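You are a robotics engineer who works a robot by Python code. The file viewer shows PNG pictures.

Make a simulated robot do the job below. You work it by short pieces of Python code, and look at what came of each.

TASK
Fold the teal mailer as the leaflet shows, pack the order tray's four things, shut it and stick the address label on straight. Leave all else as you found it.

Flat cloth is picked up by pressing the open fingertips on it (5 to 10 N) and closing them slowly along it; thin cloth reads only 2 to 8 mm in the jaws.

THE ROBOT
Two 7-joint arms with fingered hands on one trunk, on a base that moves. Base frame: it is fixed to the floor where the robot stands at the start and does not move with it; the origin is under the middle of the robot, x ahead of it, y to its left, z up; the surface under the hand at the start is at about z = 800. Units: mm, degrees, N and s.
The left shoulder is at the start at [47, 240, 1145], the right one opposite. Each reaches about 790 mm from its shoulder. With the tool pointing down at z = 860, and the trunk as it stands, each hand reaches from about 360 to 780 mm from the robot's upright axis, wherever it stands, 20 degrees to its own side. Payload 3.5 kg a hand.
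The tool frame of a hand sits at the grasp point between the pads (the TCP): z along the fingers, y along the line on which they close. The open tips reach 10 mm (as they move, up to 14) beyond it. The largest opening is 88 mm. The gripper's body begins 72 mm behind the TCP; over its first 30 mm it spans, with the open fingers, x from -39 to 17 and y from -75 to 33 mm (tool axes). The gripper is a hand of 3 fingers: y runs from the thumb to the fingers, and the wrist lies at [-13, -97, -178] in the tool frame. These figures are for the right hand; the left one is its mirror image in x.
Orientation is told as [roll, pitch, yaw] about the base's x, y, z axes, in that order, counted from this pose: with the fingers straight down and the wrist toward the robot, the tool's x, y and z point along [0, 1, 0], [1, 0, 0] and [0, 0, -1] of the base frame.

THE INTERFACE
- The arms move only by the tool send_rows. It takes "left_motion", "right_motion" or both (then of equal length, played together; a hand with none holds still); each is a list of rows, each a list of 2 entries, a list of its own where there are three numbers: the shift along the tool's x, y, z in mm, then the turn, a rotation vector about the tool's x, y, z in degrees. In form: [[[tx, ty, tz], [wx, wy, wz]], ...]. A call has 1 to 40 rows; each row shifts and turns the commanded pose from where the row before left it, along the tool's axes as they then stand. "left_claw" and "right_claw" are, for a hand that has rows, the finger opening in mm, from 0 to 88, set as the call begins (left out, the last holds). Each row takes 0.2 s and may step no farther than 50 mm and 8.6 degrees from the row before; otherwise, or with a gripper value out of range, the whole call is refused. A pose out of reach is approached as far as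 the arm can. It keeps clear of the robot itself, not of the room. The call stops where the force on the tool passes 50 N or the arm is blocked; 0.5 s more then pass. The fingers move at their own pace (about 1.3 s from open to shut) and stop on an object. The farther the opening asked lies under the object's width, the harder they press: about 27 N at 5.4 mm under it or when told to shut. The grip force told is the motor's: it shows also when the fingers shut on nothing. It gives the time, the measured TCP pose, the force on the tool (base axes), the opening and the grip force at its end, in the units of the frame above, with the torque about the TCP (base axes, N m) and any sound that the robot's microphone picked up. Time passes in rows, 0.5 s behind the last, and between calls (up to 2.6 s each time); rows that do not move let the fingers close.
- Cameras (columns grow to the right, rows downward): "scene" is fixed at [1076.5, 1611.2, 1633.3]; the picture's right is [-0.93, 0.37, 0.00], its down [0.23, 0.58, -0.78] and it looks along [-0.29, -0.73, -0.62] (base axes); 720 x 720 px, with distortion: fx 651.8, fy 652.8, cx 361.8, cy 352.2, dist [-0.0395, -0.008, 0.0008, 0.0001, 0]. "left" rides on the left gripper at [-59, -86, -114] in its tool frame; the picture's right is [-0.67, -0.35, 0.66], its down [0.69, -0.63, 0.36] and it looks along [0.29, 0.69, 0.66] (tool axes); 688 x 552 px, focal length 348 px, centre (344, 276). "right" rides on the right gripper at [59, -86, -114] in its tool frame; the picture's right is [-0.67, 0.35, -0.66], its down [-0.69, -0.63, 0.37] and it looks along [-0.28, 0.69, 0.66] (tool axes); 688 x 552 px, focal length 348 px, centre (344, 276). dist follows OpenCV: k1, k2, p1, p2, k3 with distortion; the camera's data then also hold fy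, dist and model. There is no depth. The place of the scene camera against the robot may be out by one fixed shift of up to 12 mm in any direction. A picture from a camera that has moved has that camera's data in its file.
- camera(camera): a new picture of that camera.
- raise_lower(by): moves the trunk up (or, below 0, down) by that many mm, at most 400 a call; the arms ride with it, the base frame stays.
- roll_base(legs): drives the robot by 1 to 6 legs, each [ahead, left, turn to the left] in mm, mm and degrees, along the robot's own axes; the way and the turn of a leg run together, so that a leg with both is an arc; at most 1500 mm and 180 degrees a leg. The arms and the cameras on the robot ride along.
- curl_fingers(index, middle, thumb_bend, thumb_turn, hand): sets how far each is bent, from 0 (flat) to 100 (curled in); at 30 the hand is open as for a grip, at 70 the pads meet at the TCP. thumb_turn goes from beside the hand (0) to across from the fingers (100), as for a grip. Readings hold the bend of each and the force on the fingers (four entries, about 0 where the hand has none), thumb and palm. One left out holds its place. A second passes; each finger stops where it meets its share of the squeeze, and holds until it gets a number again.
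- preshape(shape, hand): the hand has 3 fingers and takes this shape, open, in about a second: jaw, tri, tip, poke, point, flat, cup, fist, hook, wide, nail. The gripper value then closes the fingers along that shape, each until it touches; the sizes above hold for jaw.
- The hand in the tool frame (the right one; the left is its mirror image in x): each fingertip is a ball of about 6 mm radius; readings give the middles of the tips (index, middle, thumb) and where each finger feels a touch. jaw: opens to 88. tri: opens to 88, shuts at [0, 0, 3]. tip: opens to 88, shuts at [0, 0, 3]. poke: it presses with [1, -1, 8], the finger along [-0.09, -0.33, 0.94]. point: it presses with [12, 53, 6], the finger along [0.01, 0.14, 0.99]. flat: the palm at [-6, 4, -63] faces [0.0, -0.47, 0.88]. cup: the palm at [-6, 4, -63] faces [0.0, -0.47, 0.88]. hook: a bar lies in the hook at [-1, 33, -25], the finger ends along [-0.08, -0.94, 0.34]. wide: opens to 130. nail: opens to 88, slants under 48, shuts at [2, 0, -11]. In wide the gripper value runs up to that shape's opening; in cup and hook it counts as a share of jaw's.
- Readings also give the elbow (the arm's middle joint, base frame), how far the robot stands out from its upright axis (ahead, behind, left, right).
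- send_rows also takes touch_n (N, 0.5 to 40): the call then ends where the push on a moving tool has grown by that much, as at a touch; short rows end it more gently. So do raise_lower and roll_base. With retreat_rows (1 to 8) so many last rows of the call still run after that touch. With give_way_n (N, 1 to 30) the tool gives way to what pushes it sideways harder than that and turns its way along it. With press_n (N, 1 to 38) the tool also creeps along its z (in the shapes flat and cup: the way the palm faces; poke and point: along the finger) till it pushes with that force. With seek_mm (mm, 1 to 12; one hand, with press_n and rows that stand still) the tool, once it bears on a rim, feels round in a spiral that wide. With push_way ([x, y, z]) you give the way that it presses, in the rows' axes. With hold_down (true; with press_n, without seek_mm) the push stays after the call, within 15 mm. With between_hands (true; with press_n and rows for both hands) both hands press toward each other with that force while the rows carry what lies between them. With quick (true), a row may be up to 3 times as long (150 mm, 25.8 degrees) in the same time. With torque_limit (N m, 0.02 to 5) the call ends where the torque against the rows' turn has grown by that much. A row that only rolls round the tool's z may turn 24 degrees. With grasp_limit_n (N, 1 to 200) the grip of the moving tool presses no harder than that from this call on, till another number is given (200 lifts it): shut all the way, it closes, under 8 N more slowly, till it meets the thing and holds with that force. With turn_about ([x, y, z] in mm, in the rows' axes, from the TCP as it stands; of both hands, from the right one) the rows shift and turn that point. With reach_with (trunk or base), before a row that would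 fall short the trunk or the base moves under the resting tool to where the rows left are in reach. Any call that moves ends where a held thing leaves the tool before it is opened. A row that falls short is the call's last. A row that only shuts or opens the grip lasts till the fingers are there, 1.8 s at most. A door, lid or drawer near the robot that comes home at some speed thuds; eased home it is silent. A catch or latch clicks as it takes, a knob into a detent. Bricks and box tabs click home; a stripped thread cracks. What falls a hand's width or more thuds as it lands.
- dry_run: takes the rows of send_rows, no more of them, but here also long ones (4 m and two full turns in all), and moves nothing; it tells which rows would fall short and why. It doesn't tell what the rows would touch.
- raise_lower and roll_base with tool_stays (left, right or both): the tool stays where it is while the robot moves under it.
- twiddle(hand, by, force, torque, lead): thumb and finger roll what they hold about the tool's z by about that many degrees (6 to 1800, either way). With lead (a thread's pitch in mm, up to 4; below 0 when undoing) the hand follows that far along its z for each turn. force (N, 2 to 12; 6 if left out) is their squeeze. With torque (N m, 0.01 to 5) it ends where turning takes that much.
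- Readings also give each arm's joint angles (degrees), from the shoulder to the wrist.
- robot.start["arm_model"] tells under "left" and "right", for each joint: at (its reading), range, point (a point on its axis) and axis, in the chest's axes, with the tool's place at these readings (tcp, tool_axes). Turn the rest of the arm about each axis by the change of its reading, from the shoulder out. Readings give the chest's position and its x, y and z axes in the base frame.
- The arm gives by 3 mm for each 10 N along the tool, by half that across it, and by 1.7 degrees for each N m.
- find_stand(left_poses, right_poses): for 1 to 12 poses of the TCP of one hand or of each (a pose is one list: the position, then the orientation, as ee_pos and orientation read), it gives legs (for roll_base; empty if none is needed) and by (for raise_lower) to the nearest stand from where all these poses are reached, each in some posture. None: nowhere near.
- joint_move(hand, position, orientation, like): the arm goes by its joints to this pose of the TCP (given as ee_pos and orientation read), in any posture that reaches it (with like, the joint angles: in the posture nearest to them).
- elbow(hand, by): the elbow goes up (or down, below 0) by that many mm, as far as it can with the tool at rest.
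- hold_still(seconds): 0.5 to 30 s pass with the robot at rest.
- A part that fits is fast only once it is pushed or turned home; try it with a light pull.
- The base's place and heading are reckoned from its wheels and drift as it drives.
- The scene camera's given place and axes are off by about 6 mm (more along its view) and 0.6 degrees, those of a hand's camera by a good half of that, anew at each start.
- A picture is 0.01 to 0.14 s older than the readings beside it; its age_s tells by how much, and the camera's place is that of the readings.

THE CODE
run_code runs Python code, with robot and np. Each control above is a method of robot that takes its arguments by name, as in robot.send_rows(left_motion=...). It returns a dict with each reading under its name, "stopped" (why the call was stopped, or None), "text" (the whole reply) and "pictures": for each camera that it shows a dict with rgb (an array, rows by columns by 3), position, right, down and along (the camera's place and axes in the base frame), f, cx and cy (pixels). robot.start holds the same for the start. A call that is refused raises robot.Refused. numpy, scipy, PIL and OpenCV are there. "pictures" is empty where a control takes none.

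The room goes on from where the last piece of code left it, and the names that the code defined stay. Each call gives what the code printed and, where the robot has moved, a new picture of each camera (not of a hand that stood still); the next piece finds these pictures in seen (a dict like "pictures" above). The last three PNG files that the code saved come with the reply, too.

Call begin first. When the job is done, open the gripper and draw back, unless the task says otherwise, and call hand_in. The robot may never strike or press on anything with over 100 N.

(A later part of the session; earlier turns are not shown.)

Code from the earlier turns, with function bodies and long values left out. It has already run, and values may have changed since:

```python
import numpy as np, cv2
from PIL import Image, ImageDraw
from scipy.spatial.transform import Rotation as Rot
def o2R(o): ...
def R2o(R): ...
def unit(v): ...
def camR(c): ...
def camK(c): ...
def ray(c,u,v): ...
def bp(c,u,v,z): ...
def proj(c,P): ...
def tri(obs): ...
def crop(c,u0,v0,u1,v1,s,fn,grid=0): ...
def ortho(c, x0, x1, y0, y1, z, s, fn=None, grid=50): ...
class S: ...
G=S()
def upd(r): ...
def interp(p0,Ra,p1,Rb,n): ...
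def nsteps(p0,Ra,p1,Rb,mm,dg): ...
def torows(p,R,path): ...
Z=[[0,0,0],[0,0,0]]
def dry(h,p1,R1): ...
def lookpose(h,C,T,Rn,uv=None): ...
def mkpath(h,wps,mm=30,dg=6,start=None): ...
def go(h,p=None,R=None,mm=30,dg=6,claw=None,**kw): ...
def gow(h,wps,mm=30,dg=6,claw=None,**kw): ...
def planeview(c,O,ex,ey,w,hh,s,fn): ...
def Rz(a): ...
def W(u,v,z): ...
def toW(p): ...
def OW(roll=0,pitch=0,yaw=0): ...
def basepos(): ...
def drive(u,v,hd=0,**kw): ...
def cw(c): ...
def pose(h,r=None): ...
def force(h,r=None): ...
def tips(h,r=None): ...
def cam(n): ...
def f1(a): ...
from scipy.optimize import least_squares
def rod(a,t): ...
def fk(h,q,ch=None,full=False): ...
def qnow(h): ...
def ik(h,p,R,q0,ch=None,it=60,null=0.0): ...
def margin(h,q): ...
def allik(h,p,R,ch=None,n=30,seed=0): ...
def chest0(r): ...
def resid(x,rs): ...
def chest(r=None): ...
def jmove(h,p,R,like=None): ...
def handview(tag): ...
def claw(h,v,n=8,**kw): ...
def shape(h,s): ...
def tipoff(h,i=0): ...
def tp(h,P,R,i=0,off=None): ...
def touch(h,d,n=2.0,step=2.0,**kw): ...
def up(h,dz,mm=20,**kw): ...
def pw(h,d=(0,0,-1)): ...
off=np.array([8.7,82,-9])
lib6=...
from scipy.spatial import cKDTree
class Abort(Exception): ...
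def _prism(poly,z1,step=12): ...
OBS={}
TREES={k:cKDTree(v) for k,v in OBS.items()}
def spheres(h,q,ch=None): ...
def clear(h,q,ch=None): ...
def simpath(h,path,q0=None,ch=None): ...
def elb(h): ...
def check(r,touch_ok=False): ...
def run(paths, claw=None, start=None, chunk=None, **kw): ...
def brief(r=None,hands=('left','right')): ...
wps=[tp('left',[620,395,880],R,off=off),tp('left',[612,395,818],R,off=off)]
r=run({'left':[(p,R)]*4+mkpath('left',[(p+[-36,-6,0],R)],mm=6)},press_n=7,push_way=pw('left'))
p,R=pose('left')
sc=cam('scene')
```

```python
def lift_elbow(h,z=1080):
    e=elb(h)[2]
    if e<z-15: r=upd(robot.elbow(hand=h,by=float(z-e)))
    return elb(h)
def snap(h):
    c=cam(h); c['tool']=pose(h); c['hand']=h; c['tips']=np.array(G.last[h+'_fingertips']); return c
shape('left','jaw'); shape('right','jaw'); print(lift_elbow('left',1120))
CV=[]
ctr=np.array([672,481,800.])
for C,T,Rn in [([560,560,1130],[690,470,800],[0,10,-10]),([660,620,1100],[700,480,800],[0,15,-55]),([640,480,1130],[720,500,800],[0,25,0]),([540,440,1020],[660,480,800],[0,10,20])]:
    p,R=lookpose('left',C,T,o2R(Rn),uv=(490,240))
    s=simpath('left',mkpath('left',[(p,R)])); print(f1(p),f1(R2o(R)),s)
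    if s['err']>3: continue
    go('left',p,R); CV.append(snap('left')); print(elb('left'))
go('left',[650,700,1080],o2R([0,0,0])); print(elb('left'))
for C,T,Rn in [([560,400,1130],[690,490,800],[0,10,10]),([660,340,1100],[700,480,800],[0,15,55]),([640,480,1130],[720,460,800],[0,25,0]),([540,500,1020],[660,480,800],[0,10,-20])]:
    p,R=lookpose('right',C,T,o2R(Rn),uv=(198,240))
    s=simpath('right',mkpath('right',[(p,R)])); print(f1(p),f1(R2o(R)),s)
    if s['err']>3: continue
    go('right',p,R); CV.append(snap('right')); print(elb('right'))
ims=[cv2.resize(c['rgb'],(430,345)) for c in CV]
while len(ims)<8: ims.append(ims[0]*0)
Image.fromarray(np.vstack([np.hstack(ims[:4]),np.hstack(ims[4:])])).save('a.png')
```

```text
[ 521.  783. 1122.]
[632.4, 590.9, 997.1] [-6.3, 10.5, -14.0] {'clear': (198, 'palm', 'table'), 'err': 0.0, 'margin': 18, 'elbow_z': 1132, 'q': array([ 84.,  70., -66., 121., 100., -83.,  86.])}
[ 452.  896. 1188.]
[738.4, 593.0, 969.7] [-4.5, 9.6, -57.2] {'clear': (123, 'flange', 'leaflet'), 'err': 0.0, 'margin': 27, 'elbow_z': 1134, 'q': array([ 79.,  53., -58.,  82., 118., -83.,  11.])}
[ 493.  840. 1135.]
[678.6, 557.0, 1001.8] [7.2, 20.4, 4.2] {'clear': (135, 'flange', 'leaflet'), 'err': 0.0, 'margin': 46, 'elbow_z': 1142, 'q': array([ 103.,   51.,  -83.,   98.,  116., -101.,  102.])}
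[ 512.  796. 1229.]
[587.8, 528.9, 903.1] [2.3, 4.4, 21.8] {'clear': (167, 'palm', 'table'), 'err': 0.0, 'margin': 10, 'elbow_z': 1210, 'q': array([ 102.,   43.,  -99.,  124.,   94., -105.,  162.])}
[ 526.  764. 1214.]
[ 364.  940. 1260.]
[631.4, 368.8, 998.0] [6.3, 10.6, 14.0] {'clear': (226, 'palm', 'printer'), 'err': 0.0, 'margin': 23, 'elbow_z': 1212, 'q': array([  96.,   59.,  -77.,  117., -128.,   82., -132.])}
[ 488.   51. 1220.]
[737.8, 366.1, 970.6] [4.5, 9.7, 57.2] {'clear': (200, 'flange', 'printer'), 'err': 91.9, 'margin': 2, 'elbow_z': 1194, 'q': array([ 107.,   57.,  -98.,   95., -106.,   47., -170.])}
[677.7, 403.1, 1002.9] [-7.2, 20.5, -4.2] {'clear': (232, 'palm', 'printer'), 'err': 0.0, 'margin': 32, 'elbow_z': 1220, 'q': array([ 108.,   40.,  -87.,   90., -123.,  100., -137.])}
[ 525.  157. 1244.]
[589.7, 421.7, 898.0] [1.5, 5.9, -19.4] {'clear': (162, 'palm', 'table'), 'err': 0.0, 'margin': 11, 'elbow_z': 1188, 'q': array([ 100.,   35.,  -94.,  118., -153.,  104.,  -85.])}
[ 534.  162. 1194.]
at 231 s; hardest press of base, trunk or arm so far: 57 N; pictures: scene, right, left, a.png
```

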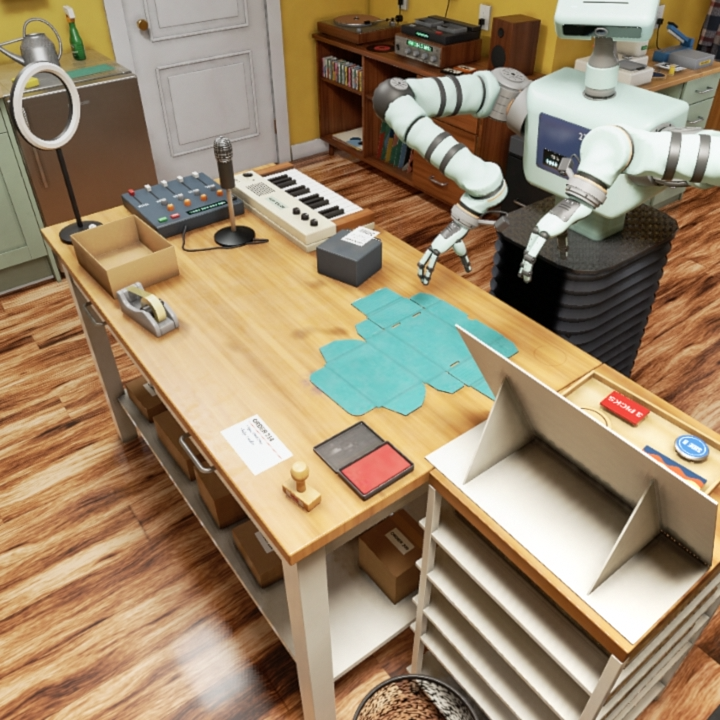

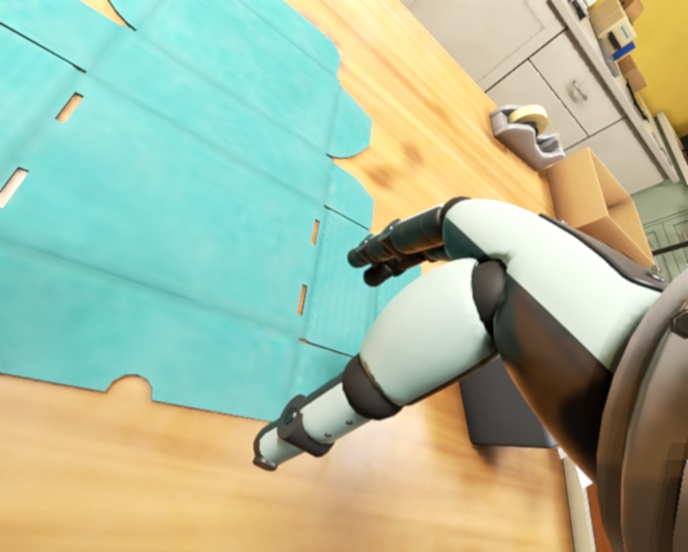

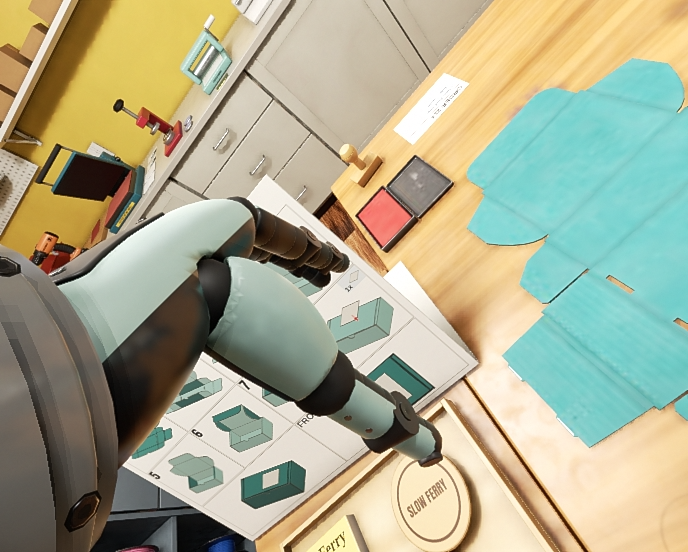

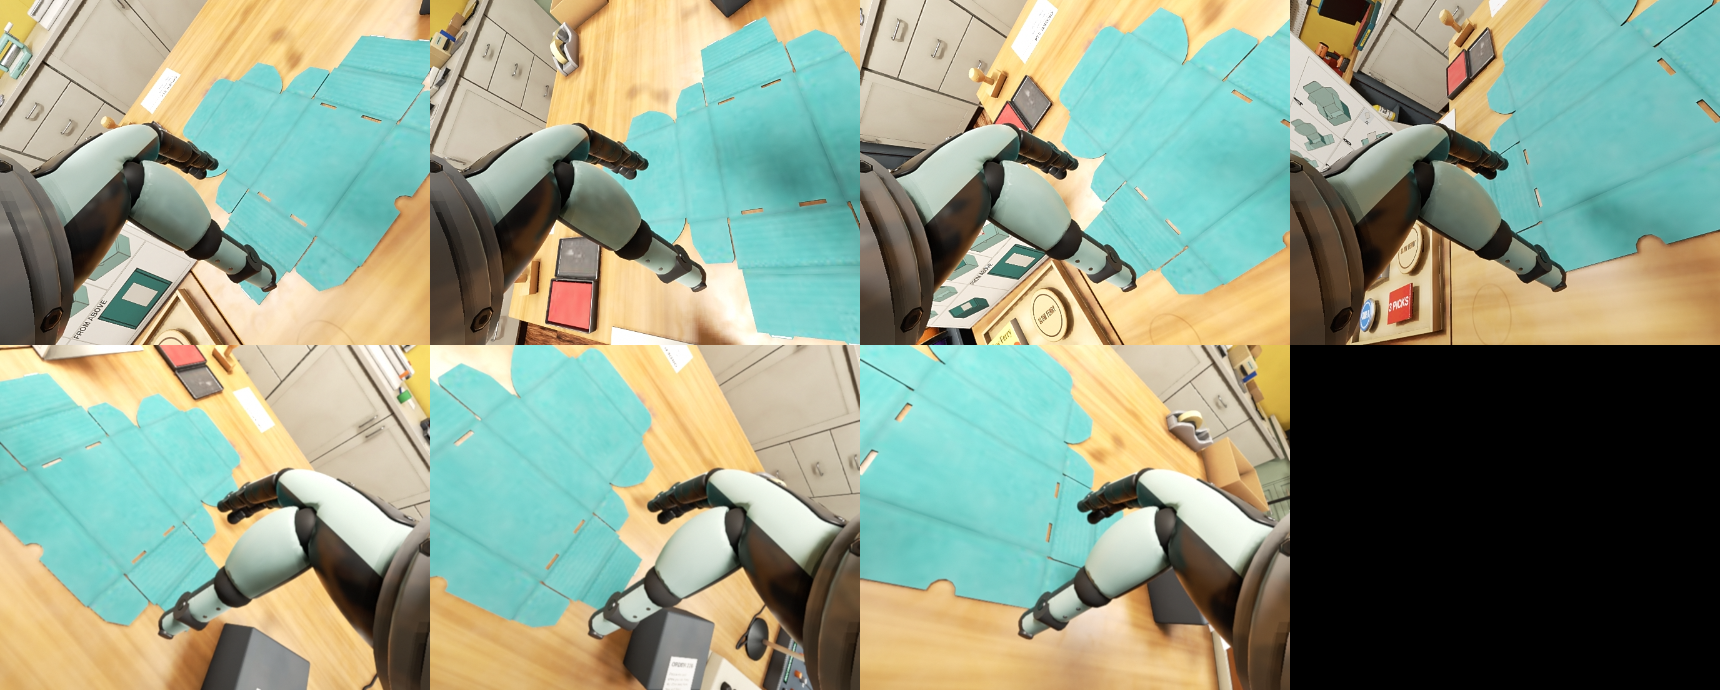

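```python
def tealness(im):
    f=im.astype(np.float32); return np.clip(((f[...,1]+f[...,2])/2-f[...,0]-18)/25,0,1)
def handmask(h):
    m=np.zeros((552,688),np.uint8)
    pl=np.array([(0,240),(55,262),(130,215),(200,190),(255,188),(355,245),(355,275),(335,295),(345,340),(365,365),(420,385),(452,440),(445,475),(415,472),(360,450),(290,410),(205,365),(130,470),(100,552),(0,552)])
    if h=='right': pl=np.c_[688-pl[:,0],pl[:,1]]
    cv2.fillPoly(m,[pl.astype(np.int32)],1); return cv2.dilate(m,np.ones((9,9),np.uint8))
def orthoT(c,z=800.5,s=3):
    d=dict(c); d['rgb']=np.dstack([tealness(c['rgb']),1-handmask(c['hand']).astype(np.float32),np.ones((552,688),np.float32)])
    o=ortho(d,530,990,240,720,z,s); return o[...,0],(o[...,1]>0.99)
OT=[orthoT(c) for c in CV]
avg=sum(t*m for t,m in OT)/np.maximum(1,sum(m.astype(float) for t,m in OT))
pts=cv2.goodFeaturesToTrack(cv2.GaussianBlur(avg.astype(np.float32),(0,0),4),45,0.03,45,blockSize=21)[:,0]
obs=[]
for j,(x,y) in enumerate(np.round(pts).astype(int)):
    w=36; sr=21
    if x<w+sr or y<w+sr or x>avg.shape[1]-w-sr or y>avg.shape[0]-w-sr: continue
    ok=[i for i,(t,m) in enumerate(OT) if m[y-w-sr:y+w+sr,x-w-sr:x+w+sr].all()]
    if len(ok)<3: continue
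    Pw=np.array([990-(y+.5)/3,720-(x+.5)/3,800.5])
    ref=min(ok,key=lambda i:np.linalg.norm(CV[i]['position']-Pw))
    T=cv2.GaussianBlur(OT[ref][0],(0,0),2)[y-w:y+w,x-w:x+w]
    for i in ok:
        res=cv2.matchTemplate(cv2.GaussianBlur(OT[i][0],(0,0),2)[y-w-sr:y+w+sr,x-w-sr:x+w+sr],T,cv2.TM_CCOEFF_NORMED)
        _,mx,_,(a,b)=cv2.minMaxLoc(res)
        if mx>0.85: obs.append((j,i,proj(CV[i],Pw+[-(b-sr)/3,-(a-sr)/3,0])[0],Pw))
ids=sorted({o[0] for o in obs}); print(len(ids),len(obs))
def corr(c,x):
    p,R=c['tool']; d=dict(c); Q=R@Rot.from_rotvec(np.radians(x[3:])).as_matrix()@R.T
    d['position']=c['position']+R@x[:3]
    for k in ('right','down','along'): d[k]=Q@c[k]
    return d
P0={o[0]:o[3][:2] for o in obs}
def res(x):
    X={'left':x[:6],'right':x[6:12]}; z=x[12]; cs=[corr(c,X[c['hand']]) for c in CV]; out=[]
    for j,i,uv,_ in obs:
        k=ids.index(j); out+=list(proj(cs[i],[x[13+2*k],x[14+2*k],z])[0]-uv)
    return np.r_[out,x[:3]/3,x[3:6]/.35,x[6:9]/3,x[9:12]/.35,(z-800.7)/1.0]
x0=np.r_[np.zeros(12),800.5,np.concatenate([P0[j] for j in ids])]
sol=least_squares(res,x0,loss='soft_l1'); print(np.round(sol.x[:13],2),np.std(res(x0)[:-13]),np.std(sol.fun[:-13]))
for i in range(len(CV)):
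    e=np.array([sol.fun[2*k:2*k+2] for k,o in enumerate(obs) if o[1]==i]); print(i,len(e),e.mean(0).round(2),e.std(0).round(2))
CAL={'left':sol.x[:6].copy(),'right':sol.x[6:12].copy()}
```

```text
22 80
[ 4.990e+00 -4.110e+00  2.500e-01 -1.700e-01 -4.200e-01 -6.400e-01
 -5.660e+00 -1.170e+00 -1.790e+00  6.500e-01  3.000e-02 -8.800e-01
  8.009e+02] 3.9366165420991672 0.5466426585222504
0 14 [-0.23 -0.1 ] [0.42 0.6 ]
1 7 [0.33 0.71] [0.53 0.32]
2 14 [ 0.06 -0.72] [0.43 0.53]
3 11 [-0.08  0.39] [0.22 0.49]
4 12 [-0.17 -0.18] [0.35 0.45]
5 13 [-0.19  0.32] [0.3  0.36]
6 9 [ 0.5  -0.18] [0.42 0.17]
at 231 s; hardest press of base, trunk or arm so far: 57 N; pictures: none, as the robot has not moved
```

```python
def tipsview(c,s=4):
    h=c['hand']; u0,v0,u1,v1=(280,220,470,490) if h=='left' else (218,220,408,490)
    I=Image.fromarray(c['rgb'][v0:v1,u0:u1]).resize(((u1-u0)*s,(v1-v0)*s),Image.LANCZOS); D=ImageDraw.Draw(I)
    p,R=c['tool']
    for cc,col in ((c,'red'),(corr(c,CAL[h]),'lime')):
        for t in c['tips']:
            P=p+R@t; uv=proj(cc,P)[0]; rr=5.5*348/((P-cc['position'])@cc['along'])*s
            x,y=(uv[0]-u0+.5)*s,(uv[1]-v0+.5)*s; D.ellipse([x-rr,y-rr,x+rr,y+rr],outline=col)
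    return np.array(I)
Image.fromarray(np.hstack([tipsview(CV[0],3),tipsview(CV[4],3)])).save('a.png')
CC=[corr(c,CAL[c['hand']]) for c in CV]
acc=0;wt=0
for c in CC:
    d=dict(c); d['rgb']=np.dstack([c['rgb'].astype(np.float32),1-handmask(c['hand']).astype(np.float32)])
    o=ortho(d,530,990,240,720,800.7,3); m=(o[...,3:]>0.99)*(3. if c['hand']=='left' else 1.); acc=acc+o[...,:3]*m; wt=wt+m
MOS=np.clip(acc/np.maximum(wt,1e-3),0,255).astype(np.uint8); Image.fromarray(MOS).save('b.png')
```

```text
at 231 s; hardest press of base, trunk or arm so far: 57 N; pictures: a.png, b.png
```

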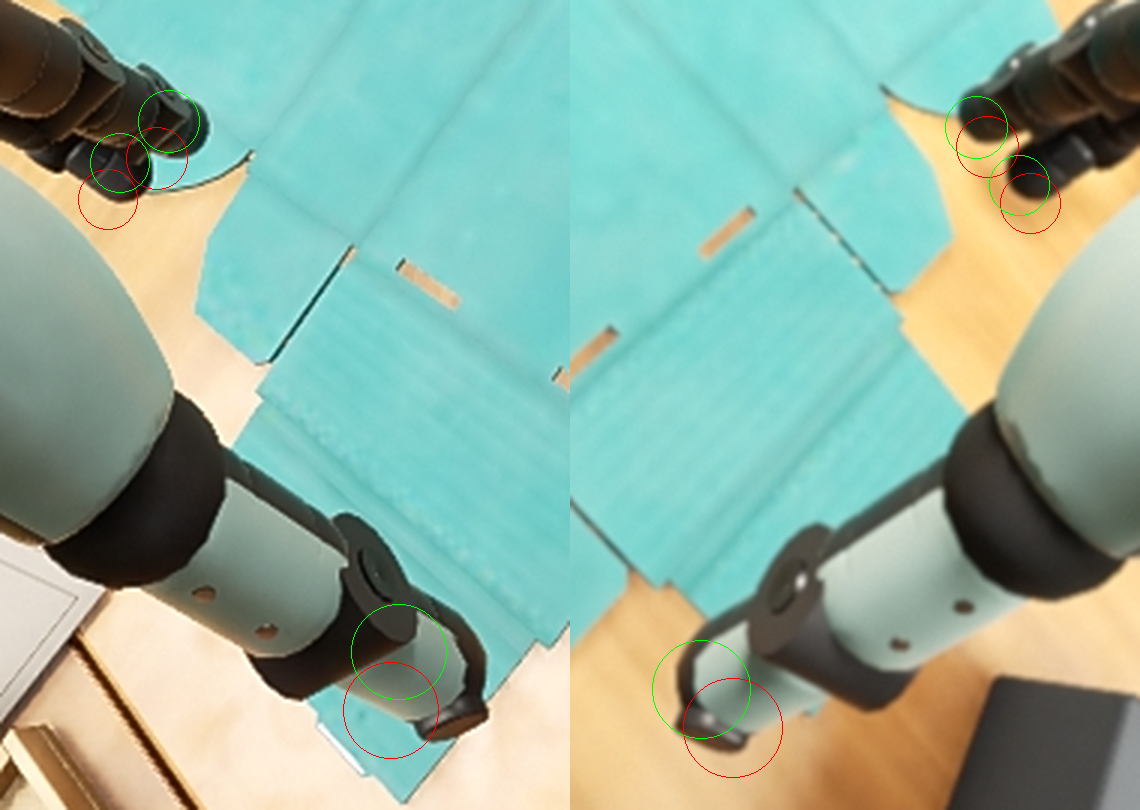

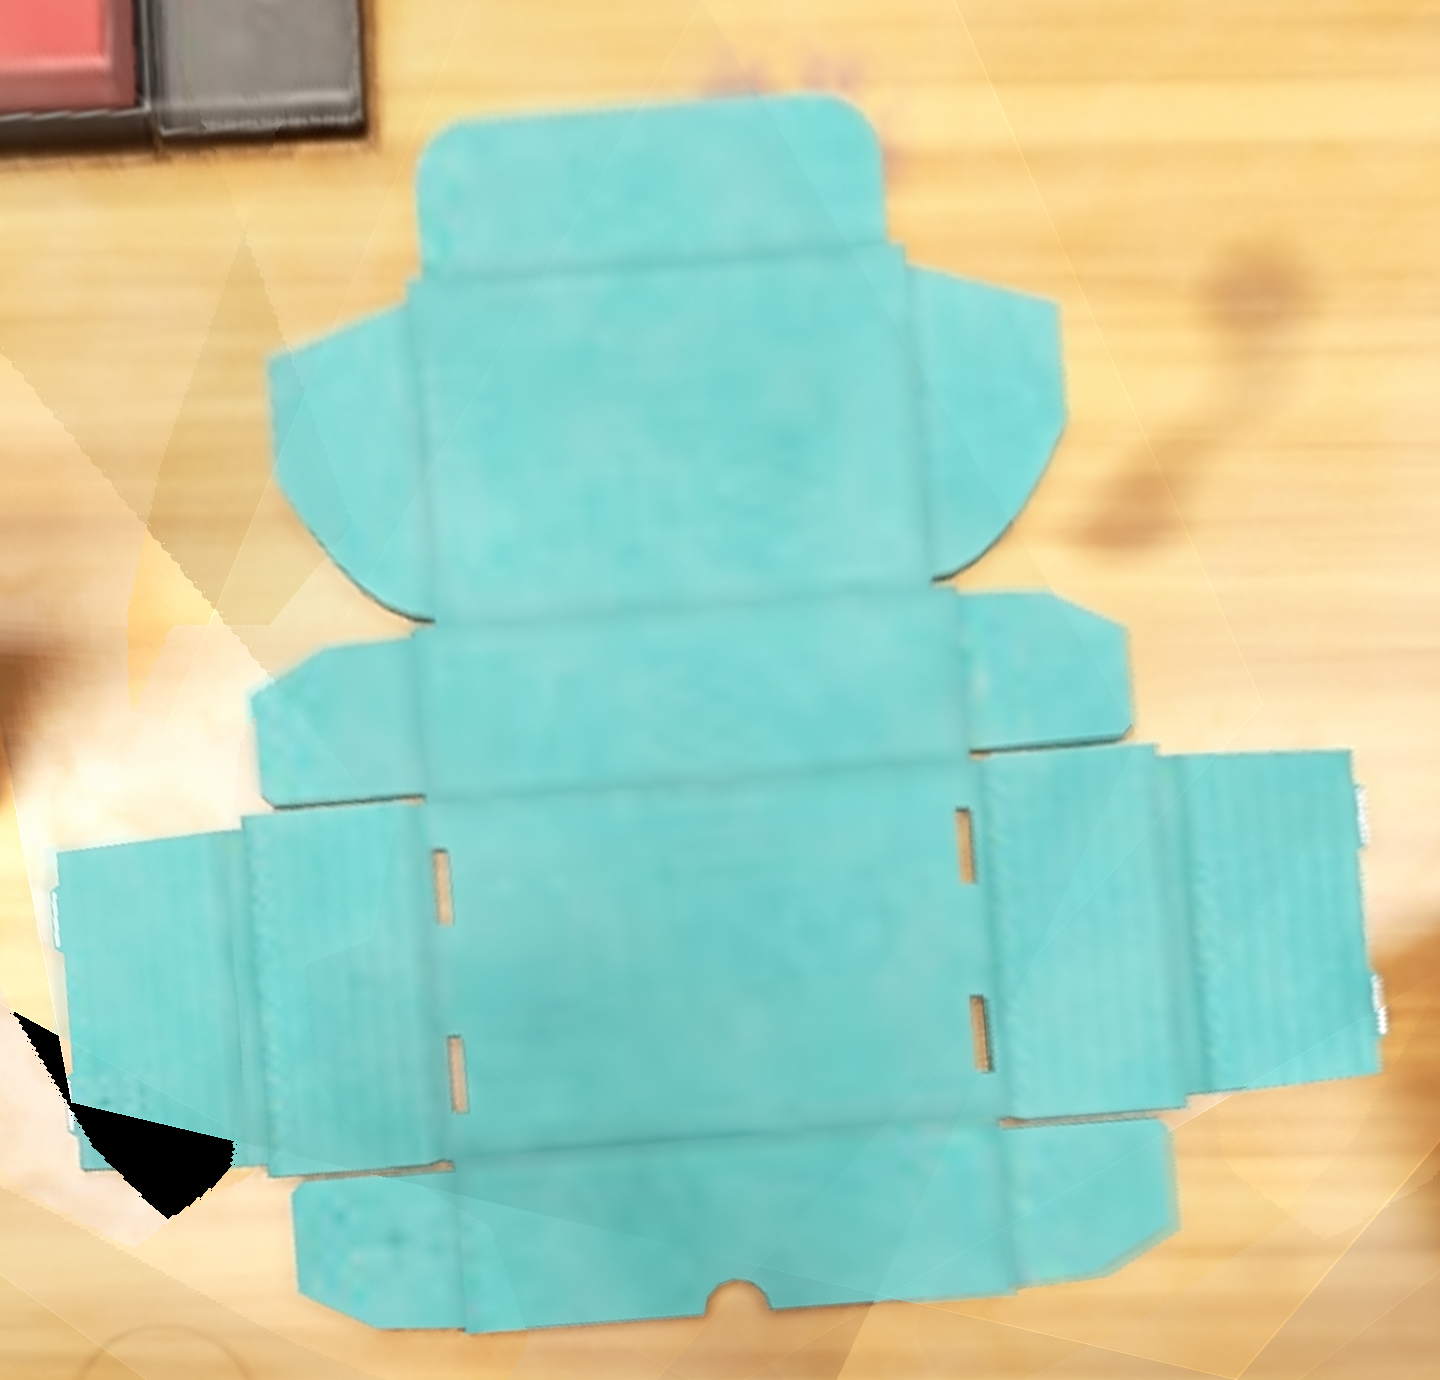

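```python
def m2w(x,y): return np.array([990-(y+.5)/3,720-(x+.5)/3,0])
B0=np.array([670.0,482.7,0]); yaw=np.degrees(np.arctan2(41,523)); print(yaw)
names=dict(sLB=(443,886),sRF=(981,1033),baseLB=(421,799),baseRB=(983,755),baseRF=(1012,1119),baseLF=(446,1162),fwL=(468,1333),fwR=(1016,1294),
 earRF0=(1003,1127),earRF1=(1162,1120),earRF2=(1172,1130),earRF3=(1179,1229),earRF4=(1108,1276),earRF5=(1016,1285),
 owRB=(1157,744),owRF=(1187,1107),stR=(1178,756),iwRB=(1351,750),iwRF=(1380,1072),tabR=(1366,815),
 owLB=(242,817),owLF=(269,1177),iwLB=(57,853),iwLF=(82,1170),
 bwR=(955,589),bwL=(414,632),lidR0=(931,582),lidR1=(904,246),lidL1=(409,283),dfR1=(905,265),dfR2=(1058,302),dfR3=(1067,418),dfR4=(1013,523),dfR5=(970,566),
 tuckR0=(886,246),tuckR1=(880,160),tuckR2=(825,95),tuckL2=(470,121),earRB1=(1046,593),earRB2=(1126,628),earRB3=(1133,722),earRB4=(1122,738),notch=(739,1281),nl=(705,1314))
for k,v in names.items(): print(k,f1((Rz(-yaw)@(m2w(*v)-B0))[:2]),end='; ')
```

```text
4.482471054837074
sLB [31.4, 87.3]; sRF [-31.4, -87.7]; baseLB [60.9, 92.3]; baseRB [60.9, -95.6]; baseRF [-60.8, -95.7]; baseLF [-60.4, 93.5]; fwL [-117.8, 90.6]; fwR [-119.1, -92.5]; earRF0 [-63.3, -92.5]; earRF1 [-65.1, -145.6]; earRF2 [-68.7, -148.6]; earRF3 [-101.7, -148.4]; earRF4 [-115.5, -123.6]; earRF5 [-116.1, -92.7]; owRB [60.0, -153.7]; owRF [-61.4, -154.2]; stR [55.5, -160.4]; iwRB [53.0, -218.0]; iwRF [-54.8, -219.3]; tabR [31.0, -221.3]; owLB [59.6, 152.3]; owLF [-60.8, 152.7]; iwLB [52.4, 214.7]; iwLF [-53.6, 214.6]; bwR [116.8, -90.6]; bwL [116.6, 90.3]; lidR0 [119.7, -82.8]; lidR1 [232.1, -82.6]; lidL1 [232.7, 82.9]; dfR1 [225.7, -82.4]; dfR2 [209.5, -132.3]; dfR3 [170.7, -132.3]; dfR4 [137.2, -111.6]; dfR5 [124.0, -96.2]; tuckR0 [232.6, -76.6]; tuckR1 [261.3, -76.9]; tuckR2 [284.3, -60.3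]; tuckL2 [284.9, 58.4]; earRB1 [113.1, -120.7]; earRB2 [99.4, -146.4]; earRB3 [67.9, -146.3]; earRB4 [62.9, -142.2]; notch [-107.6, -0.8]; nl [-117.6, 11.4];
at 231 s; hardest press of base, trunk or arm so far: 57 N; pictures: none, as the robot has not moved
```

```python
lib7 = r'''
def cam(n):
    r=robot.camera(camera=n); c=cw(r['pictures'][n])
    if n=='scene':
        c['position']=c['position']+G.scoff; c['hand']='scene'; return c
    c['tool']=pose(n); c['hand']=n
    return corr(c,CAL[n])
G.scoff=np.array([-13.,-2,0])
def Hm(pt,ax,deg):
    M=np.eye(4); Q=rod(np.array(ax,float),np.radians(deg)); M[:3,:3]=Q; M[:3,3]=np.array(pt)-Q@np.array(pt); return M
ANG=['F','B','eFL','eFR','eBL','eBR','oL','sL','iL','oR','sR','iR','lid','dL','dR','tuck']
ST=dict(u=670.0,v=481.6,yaw=4.5,z=800.0,**{a:0. for a in ANG})
def BT(st=None):
    st=st or ST; M=np.eye(4); M[:3,:3]=Rz(st['yaw']); M[:3,3]=[st['u'],st['v'],st['z']]; return M
def frames(st=None):
    st=st or ST; T={'base':BT(st)}
    T['F']=T['base']@Hm([-60.5,0,0],[0,1,0],st['F']); T['B']=T['base']@Hm([60.5,0,0],[0,-1,0],st['B'])
    T['lid']=T['B']@Hm([117.5,0,0],[0,-1,0],st['lid']); T['tuck']=T['lid']@Hm([232.5,0,0],[0,-1,0],st['tuck'])
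    for n,s in (('L',1),('R',-1)):
        T['eF'+n]=T['F']@Hm([0,91.2*s,0],[s,0,0],st['eF'+n]); T['eB'+n]=T['B']@Hm([0,90.8*s,0],[s,0,0],st['eB'+n])
        T['o'+n]=T['base']@Hm([0,94*s,0],[s,0,0],st['o'+n]); T['s'+n]=T['o'+n]@Hm([0,153*s,0],[s,0,0],st['s'+n]); T['i'+n]=T['s'+n]@Hm([0,160*s,0],[s,0,0],st['i'+n])
        T['d'+n]=T['lid']@Hm([0,82.7*s,0],[s,0,0],st['d'+n])
    return T
POLY={'base':[(60.5,94),(60.5,-94),(-60.5,-94),(-60.5,94)],
 'F':[(-60.5,91.2),(-60.5,-91.2),(-118.4,-91.2),(-118.4,-11.4),(-110.5,-8),(-107.6,0),(-110.5,8),(-118.4,11.4),(-118.4,91.2)],
 'B':[(60.5,90.8),(60.5,-90.8),(117.5,-90.8),(117.5,90.8)],
 'lid':[(117.5,82.7),(117.5,-82.7),(232.5,-82.7),(232.5,82.7)],
 'tuck':[(232.5,76.5),(232.5,-76.5),(266,-76.5),(279,-71),(284.5,-59),(284.5,59),(279,71),(266,76.5)]}
for n,s in (('L',1),('R',-1)):
    m=lambda L:[(a,b*s) for a,b in L]
    POLY['eF'+n]=m([(-63,91.2),(-64.5,144),(-68.5,147.3),(-101.5,147.3),(-115.3,122.5),(-116,91.2)])
    POLY['eB'+n]=m([(62.5,90.8),(63,142),(67.5,146.3),(99.5,146.3),(113.2,121),(114.5,90.8)])
    POLY['o'+n]=m([(60.3,94),(60.3,153),(-60.3,153),(-60.3,94)])
    POLY['s'+n]=m([(56,153),(56,160),(-56,160),(-56,153)])
    POLY['i'+n]=m([(56,160),(53.3,216.7),(-53.3,216.7),(-56,160)])
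    POLY['d'+n]=m([(119.5,82.7),(124,96.2),(137.2,111.6),(170.7,132.3),(209.5,132.3),(225.7,82.7)])
def PP(name,x,y,z=0,st=None): return (frames(st)[name]@np.array([x,y,z,1.]))[:3]
def Bp(x,y,z=0): return (BT()@np.array([x,y,z,1.]))[:3]
def toB(P): return (np.linalg.inv(BT())@np.r_[P,1])[:3]
def BR_(roll=0,pitch=0,yaw=0): return Rz(ST['yaw'])@o2R([roll,pitch,yaw])
def polys(st=None):
    T=frames(st); return {k:(np.c_[np.array(v,float),np.zeros(len(v)),np.ones(len(v))]@T[k].T)[:,:3] for k,v in POLY.items()}
def overlay(c,st=None,s=2,box=None,fn=None,only=None,lab=True):
    H,Wd=c['rgb'].shape[:2]; u0,v0,u1,v1=box or (0,0,Wd,H)
    I=Image.fromarray(c['rgb'][v0:v1,u0:u1]).resize((int((u1-u0)*s),int((v1-v0)*s)),Image.LANCZOS); D=ImageDraw.Draw(I,'RGBA')
    for k,P in polys(st).items():
        if only is not None and k not in only: continue
        uv=proj(c,P)
        for i in range(len(uv)):
            a,b=uv[i],uv[(i+1)%len(uv)]
            if a[0]<-5e3 or b[0]<-5e3: continue
            D.line([((a[0]-u0+.5)*s,(a[1]-v0+.5)*s),((b[0]-u0+.5)*s,(b[1]-v0+.5)*s)],fill=(255,0,0,170))
    if lab:
        g=20 if s>2.4 else 50
        for u in range((u0//g+1)*g,u1,g): D.line([((u-u0+.5)*s,0),((u-u0+.5)*s,6)],fill='blue'); D.text(((u-u0+.5)*s+2,5),str(u),fill='blue')
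        for v in range((v0//g+1)*g,v1,g): D.line([(0,(v-v0+.5)*s),(6,(v-v0+.5)*s)],fill='blue'); D.text((8,(v-v0+.5)*s-5),str(v),fill='blue')
    if fn: I.save(fn)
    return np.array(I)
def fitpts(obs,free,st=None,apply=True):
    # obs: (cam,panel,x,y,u,v)
    st=dict(st or ST)
    def f(x):
        s=dict(st); s.update(zip(free,x)); return np.concatenate([proj(c,PP(k,a,b,0,s))[0]-[u,v] for c,k,a,b,u,v in obs]+[0.01*(x-x0)])
    x0=np.array([st[k] for k in free],float); so=least_squares(f,x0)
    d={k:round(float(v),1) for k,v in zip(free,so.x)}; print(d,'res',np.round(so.fun[:-len(free)],1))
    if apply: ST.update(d)
    return d
def hcat(*ims):
    H=max(i.shape[0] for i in ims); return np.hstack([np.pad(i,((0,H-i.shape[0]),(0,0),(0,0))) for i in ims])
def sv(im,fn='a.png'): Image.fromarray(im).save(fn)
'''
open('lib7.py','w').write(lib7); exec(lib7)
sv(hcat(overlay(CC[0],s=1.3),overlay(cam('scene'),s=3,box=(290,260,540,440))))
for h,P,o in [('left',Bp(-10,30,5),[0,0,-90]),('left',Bp(-10,30,5),[0,0,-65]),('right',Bp(-95,-60,0),[0,8,0]),('right',Bp(-20,-60,55),[0,0,0]),('right',Bp(170,-110,0),[0,8,20]),('right',Bp(120,-120,40),[0,-40,90]),('right',Bp(30,-120,100),[0,-40,90])]:
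    R=BR_(*o); print(h,f1(P),o,simpath(h,mkpath(h,[(P,R)])))
    for q in allik(h,P,R,n=12)[:3]: print('    ',np.round(q),round(margin(h,q)),clear(h,q))
print(qnow('left'),qnow('right'))
```

```text
left [657.7, 510.7, 805.0] [0, 0, -90] {'clear': (68, 'palm', 'table'), 'err': 0.0, 'margin': 19, 'elbow_z': 1078, 'q': array([ 72.,  47., -80.,  88., 114., -47., -29.])}
     [ 45.  28. -33.  87.  95. -89. -18.] 51 (62, 'elbow', 'tray')
     [  61.   43.  -63.   88. -107.   61.  124.] 48 (68, 'palm', 'table')
     [ 83.  47. -95.  88. -74.  36. 124.] 48 (68, 'palm', 'table')
left [657.7, 510.7, 805.0] [0, 0, -65] {'clear': (68, 'palm', 'table'), 'err': 0.1, 'margin': 18, 'elbow_z': 1104, 'q': array([ 77.,  50., -90.,  99.,  76., -35.,  24.])}
     [ 38.  26. -30.  98.  74. -85.   8.] 46 (54, 'elbow', 'tray')
     [  99.   44. -120.   99. -128.   12. -137.] 27 (68, 'palm', 'table')
     [ 104.   41. -127.   99.   32.   -7.   77.] 20 (68, 'palm', 'table')
right [580.0, 414.3, 800.0] [0, 8, 0] {'clear': (64, 'palm', 'table'), 'err': 0.0, 'margin': 2, 'elbow_z': 1130, 'q': array([  90.,   35., -103.,  114., -162.,   82.,  -93.])}
     [  30.   11.  -39.  113.   46. -124.   88.] 31 (56, 'elbow', 'table')
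     [ 104.   30. -119.  114. -154.   68.  -75.] 10 (64, 'palm', 'table')
     [ 15. -15. -22. 112. 120. 116. 155.] 8 (64, 'palm', 'table')
right [654.8, 420.2, 855.0] [0, 0, 0] {'clear': (118, 'palm', 'table'), 'err': 0.0, 'margin': 4, 'elbow_z': 1162, 'q': array([  95.,   38., -100.,  108., -160.,   80.,  -99.])}
     [  41.   13.  -36.  107.   45. -119.   85.] 36 (48, 'elbow', 'table')
     [ 110.   33. -116.  108. -151.   65.  -81.] 13 (118, 'palm', 'table')
     [ 28. -15. -15. 106. 123. 113. 156.] 8 (78, 'elbow', 'table')
right [848.1, 385.3, 800.0] [0, 8, 20] {'clear': (71, 'palm', 'table'), 'err': 23.2, 'margin': 2, 'elbow_z': 1094, 'q': array([  88.,   21.,  -98.,   39., -100.,   42., -170.])}
     [ 78.   7. -31.  19.  60. -61.  11.] 17 (64, 'palm', 'table')
     [ 76.   2.  -1.  18.  34. -64.   6.] 16 (64, 'palm', 'table')
     [ 83.  -7.  75.  19. -32. -60.  -9.] 16 (64, 'palm', 'table')
right [799.0, 371.4, 840.0] [0, -40, 90] {'clear': (-16, 'cam', 'printer'), 'err': 49.5, 'margin': 2, 'elbow_z': 1032, 'q': array([  80.,   28., -113.,   28., -130.,  -88.,  -94.])}
right [709.3, 364.3, 900.0] [0, -40, 90] {'clear': (25, 'cam', 'printer'), 'err': 25.4, 'margin': 2, 'elbow_z': 1065, 'q': array([  92.,   44., -120.,   63., -126.,  -77., -107.])}
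     [ 65.  45. -63.  63. -44.  75.  60.] 61 (25, 'cam', 'printer')
     [ 54.  36. -36.  62. -75.  85.  69.] 59 (25, 'cam', 'printer')
     [  49.   16.    2.   62.  130. -113.  -42.] 34 (20, 'fore', 'printer')
[103.2  90.4 -79.7 124.3 100.7 -80.8  86.2] [ 100.7   35.6  -95.1  118.  -152.3  102.5  -83.4]
at 233 s; hardest press of base, trunk or arm so far: 57 N; pictures: a.png
```

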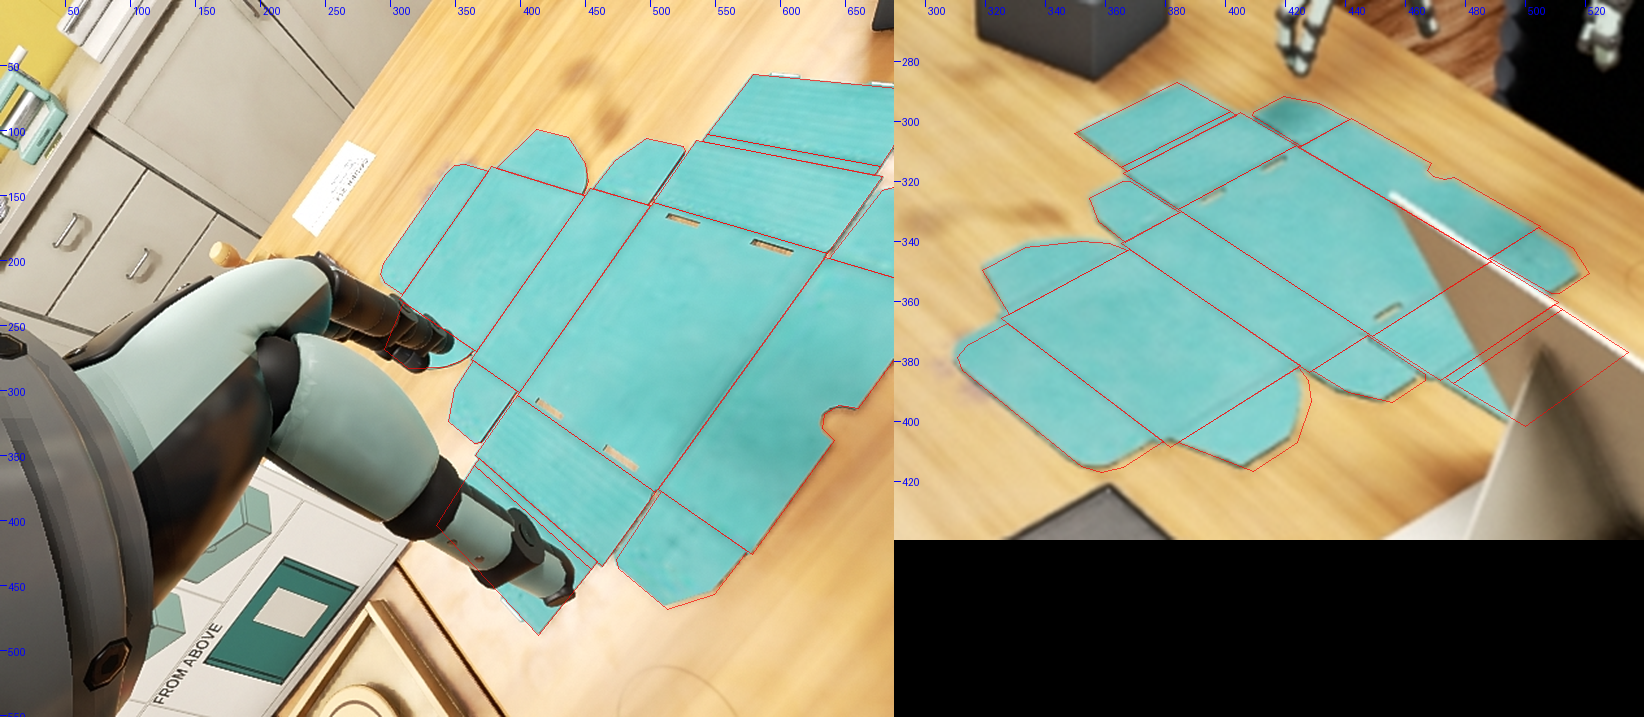

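```python
G.scoff=np.array([-13.5,1,0])
gow('right',[([640,350,1000],o2R([0,0,0])),([660,260,1100],o2R([0,0,0]))])
r=jmove('right',[680,260,1100],o2R([0,0,0]),like=[100,70,-70,115,100,-90,90]); check(r); print(qnow('right'),elb('right'))
R=BR_(0,1.0,-88)
claw('left',80,3)
gow('left',[(Bp(15,60,150),BR_(0,0,-50)),(Bp(15,28,60),R),(Bp(15,28,22),R)]); print(qnow('left'))
r=touch('left',[0,0,-16],n=2.5,step=1.5); brief(hands=['left'])
def hold(h,N=12,n=8):
    r=upd(robot.send_rows(**{h+'_motion':[Z]*n},press_n=N,push_way=pw(h),hold_down=True)); check(r); return r
r=hold('left',12); brief(hands=['left'])
```

```text
[103.   74.2 -72.4 115.6 103.8 -92.7  95.2] [4.350e+02 1.000e+00 1.255e+03]
[ 72.5  45.  -74.3  84.8 113.8 -54.7 -24.8]
t=252.7 STOP stopped in row 9 (left hand): the force on the tool changed by as much as was asked; the comman
 L p=[682.3, 510.4, 813.8] o=[-0.0, 1.4, -83.7] F=[0.4, -0.0, -1.4] gap=78.3 ff=[0.1, 0.2, 0.1, 0.1] tips=[[681.9, 464.7, 809.2], [697.5, 465.9, 809.1], [676.7, 556.9, 812.8]] elb=[ 500.  815. 1069.]
t=254.9
 L p=[681.8, 510.0, 812.9] o=[0.5, 0.3, -83.6] F=[0.4, 4.0, 14.6] gap=78.2 ff=[0.0, 14.4, 0.0, 0.0] tips=[[681.9, 463.6, 809.9], [695.8, 466.2, 809.3], [676.1, 556.5, 811.0]] elb=[ 493.  818. 1068.]
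 left_mean force: [-0.02, 2.26, 10.89]
 left_still pressing with: 12
 left_touch: [None, [7.4, 47.0, 9.9], None]
 right_mean force: [-0.04, -0.07, 0.05]
at 255 s; hardest press of base, trunk or arm so far: 57 N; pictures: scene, right, left
```

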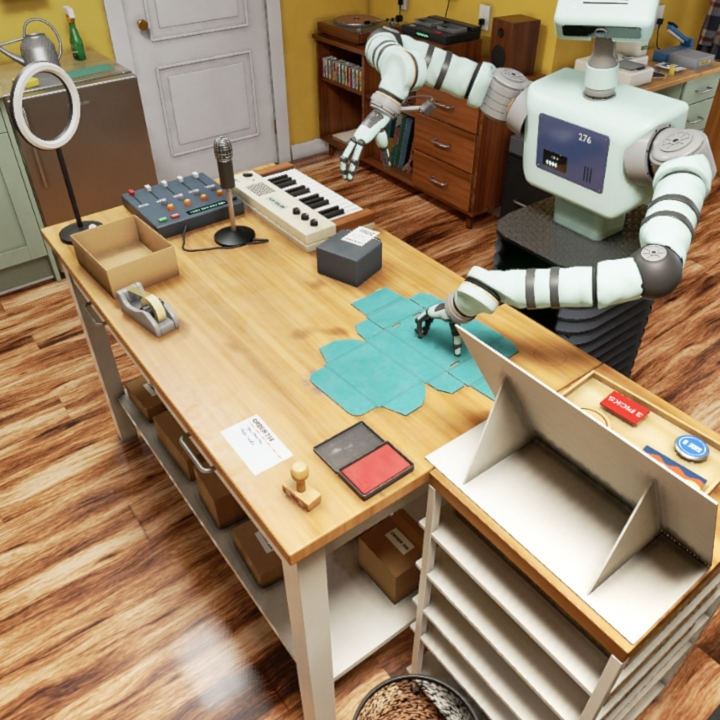

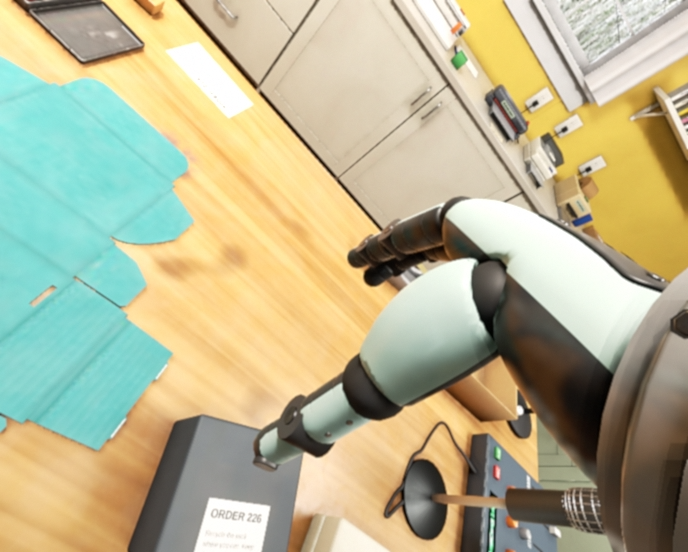

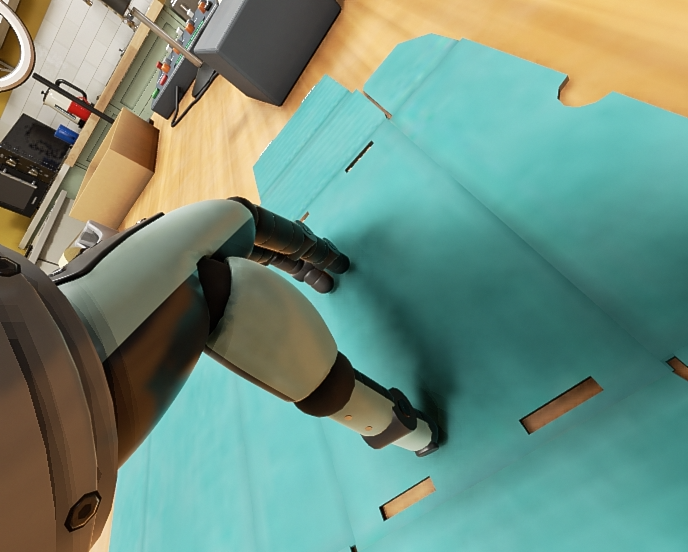

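```python
up('left',6,mm=3)
R=BR_(0,-2.8,-88); go('left',Bp(15,28,16),R,mm=5)
r=touch('left',[0,0,-10],n=2.5,step=1.0)
r=hold('left',14); brief(hands=['left'])
shape('right','nail'); claw('right',46); print(G.last['right_fingertips'])
NT=np.array([0.2,-30.2,-10.9])
R=BR_(0,-8,0)
wps=[tp('right',Bp(-132,-62,120),R,off=NT),tp('right',Bp(-132,-62,20),R,off=NT)]
print(simpath('right',mkpath('right',wps)))
gow('right',wps); brief(); print(qnow('right'))
```

```text
t=262.7
 L p=[683.6, 509.0, 810.6] o=[0.4, -1.8, -83.1] F=[-1.8, 1.3, 15.6] gap=75.3 ff=[0.0, 2.6, 12.6, 0.0] tips=[[684.1, 462.5, 809.3], [697.8, 466.2, 809.6], [678.3, 555.7, 808.1]] elb=[ 493.  820. 1061.]
 left_mean force: [-1.31, 0.25, 12.6]
 left_still pressing with: 14
 left_touch: [None, [7.1, 46.9, 9.8], [-3.9, -53.1, 6.5]]
 right_mean force: [0.01, -0.04, -0.13]
[[-0.7, 28.8, -10.9], [-7.7, -3.8, -40.1], [-0.2, -29.1, -10.9]]
{'clear': (73, 'palm', 'table'), 'err': 0.0, 'margin': 11, 'elbow_z': 1084, 'q': array([  81.,   35., -100.,  123.,   53., -105.,  148.])}
t=271.3
 L p=[682.6, 509.9, 812.3] o=[0.4, -1.6, -83.0] F=[-2.1, 0.5, 13.6] gap=75.1 ff=[0.0, 0.1, 13.2, 0.0] tips=[[683.2, 463.4, 810.9], [697.4, 465.4, 810.8], [676.9, 555.5, 809.0]] elb=[ 492.  818. 1060.]
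 R p=[573.7, 414.1, 814.5] o=[0.1, -7.6, 4.4] F=[0.6, 0.9, -0.1] gap=47.1 ff=[0.1, 0.1, 0.0, 0.0] tips=[[600.8, 415.5, 829.1], [565.3, 405.7, 853.7], [543.6, 411.6, 821.5]] elb=[ 523.  133. 1082.]
 left_still pressing with: 14
 left_touch: [None, None, [-2.9, -52.7, 7.3]]
[  80.2   35.   -98.5  122.9   53.4 -105.8  147.2]
at 271 s; hardest press of base, trunk or arm so far: 57 N; pictures: scene, right
```

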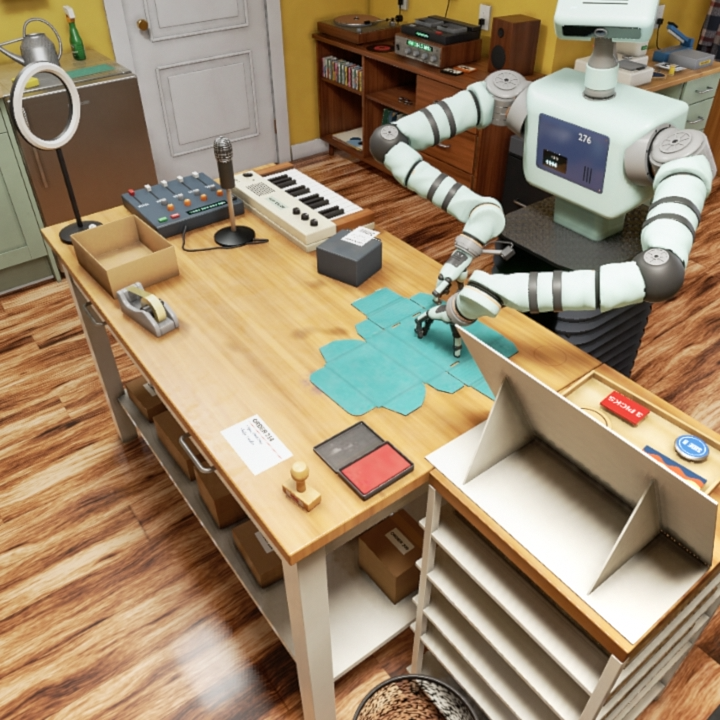

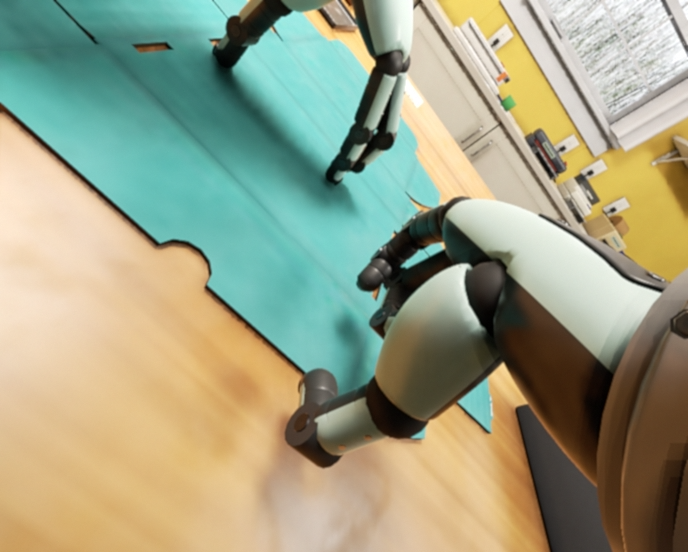

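```python
def balance(h,N=14,it=4):
    for k in range(it):
        ff=G.last[h+'_finger forces']; f=ff[0]+ff[1]; t=ff[4]
        if k and min(f,t)>0.25*N: break
        a=np.clip((t-f)/max(t+f,1),-1,1)*1.1
        r=upd(robot.send_rows(**{h+'_motion':[[[0,0,0],[float(a/2),0,0]]]*2+[Z]*4},press_n=N,push_way=pw(h),hold_down=True)); check(r)
        print(a,r[h+'_finger forces'])
    return G.last
balance('left'); brief(hands=['left'])
r=touch('right',[0,0,-20],n=2,step=1.5); brief(hands=['right'])
r=run({'right':[pose('right')]*5},press_n=3,push_way=pw('right')); brief(hands=['right']); print(f1(toB(tips('right')[2])))
```

```text
1.0834586466165415 [0.1, 6.7, 0.0, 0.0, 8.5, 0.1]
t=272.7
 L p=[683.3, 511.4, 811.5] o=[0.3, -1.7, -83.0] F=[-2.3, 2.1, 15.4] gap=76.1 ff=[0.1, 6.7, 8.5, 0.1] tips=[[683.9, 464.9, 810.1], [698.2, 466.9, 810.1], [677.6, 557.0, 808.1]] elb=[ 492.  818. 1060.]
 left_mean force: [-3.15, 1.01, 14.16]
 left_still pressing with: 14
 left_touch: [None, [8.1, 48.2, 10.1], [-2.0, -51.1, 7.0]]
 right_mean force: [0.15, 0.08, 0.23]
t=275.6 STOP stopped in row 12 (right hand): the force on the tool changed by as much as was asked; the comm
 R p=[574.0, 412.1, 801.2] o=[0.1, -7.7, 4.4] F=[0.1, -0.5, -0.3] gap=47.0 ff=[0.0, 0.0, 0.2, 0.0] tips=[[601.1, 413.5, 815.9], [565.5, 403.6, 840.4], [543.8, 409.5, 808.1]] elb=[ 516.  133. 1074.]
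 left_still pressing with: 14
 left_touch: [None, [7.4, 47.7, 9.5], [-2.8, -52.7, 7.3]]
t=276.9
 R p=[573.6, 412.6, 800.8] o=[0.1, -7.7, 4.4] F=[0.7, -0.6, 2.7] gap=46.3 ff=[0.0, 0.0, 3.0, 0.0] tips=[[600.7, 414.0, 815.5], [565.1, 404.2, 840.0], [543.4, 410.1, 807.7]] elb=[ 516.  133. 1074.]
 left_mean force: [-3.14, 1.35, 14.62]
 left_still pressing with: 14
 left_touch: [None, [7.1, 47.9, 10.2], [-3.0, -51.8, 7.2]]
 right_mean force: [-0.13, -0.4, 2.59]
 right_touch: [None, None, [-3.4, -26.2, -3.3]]
[-131.8, -61.4, 7.7]
at 277 s; hardest press of base, trunk or arm so far: 57 N; pictures: scene, right
```

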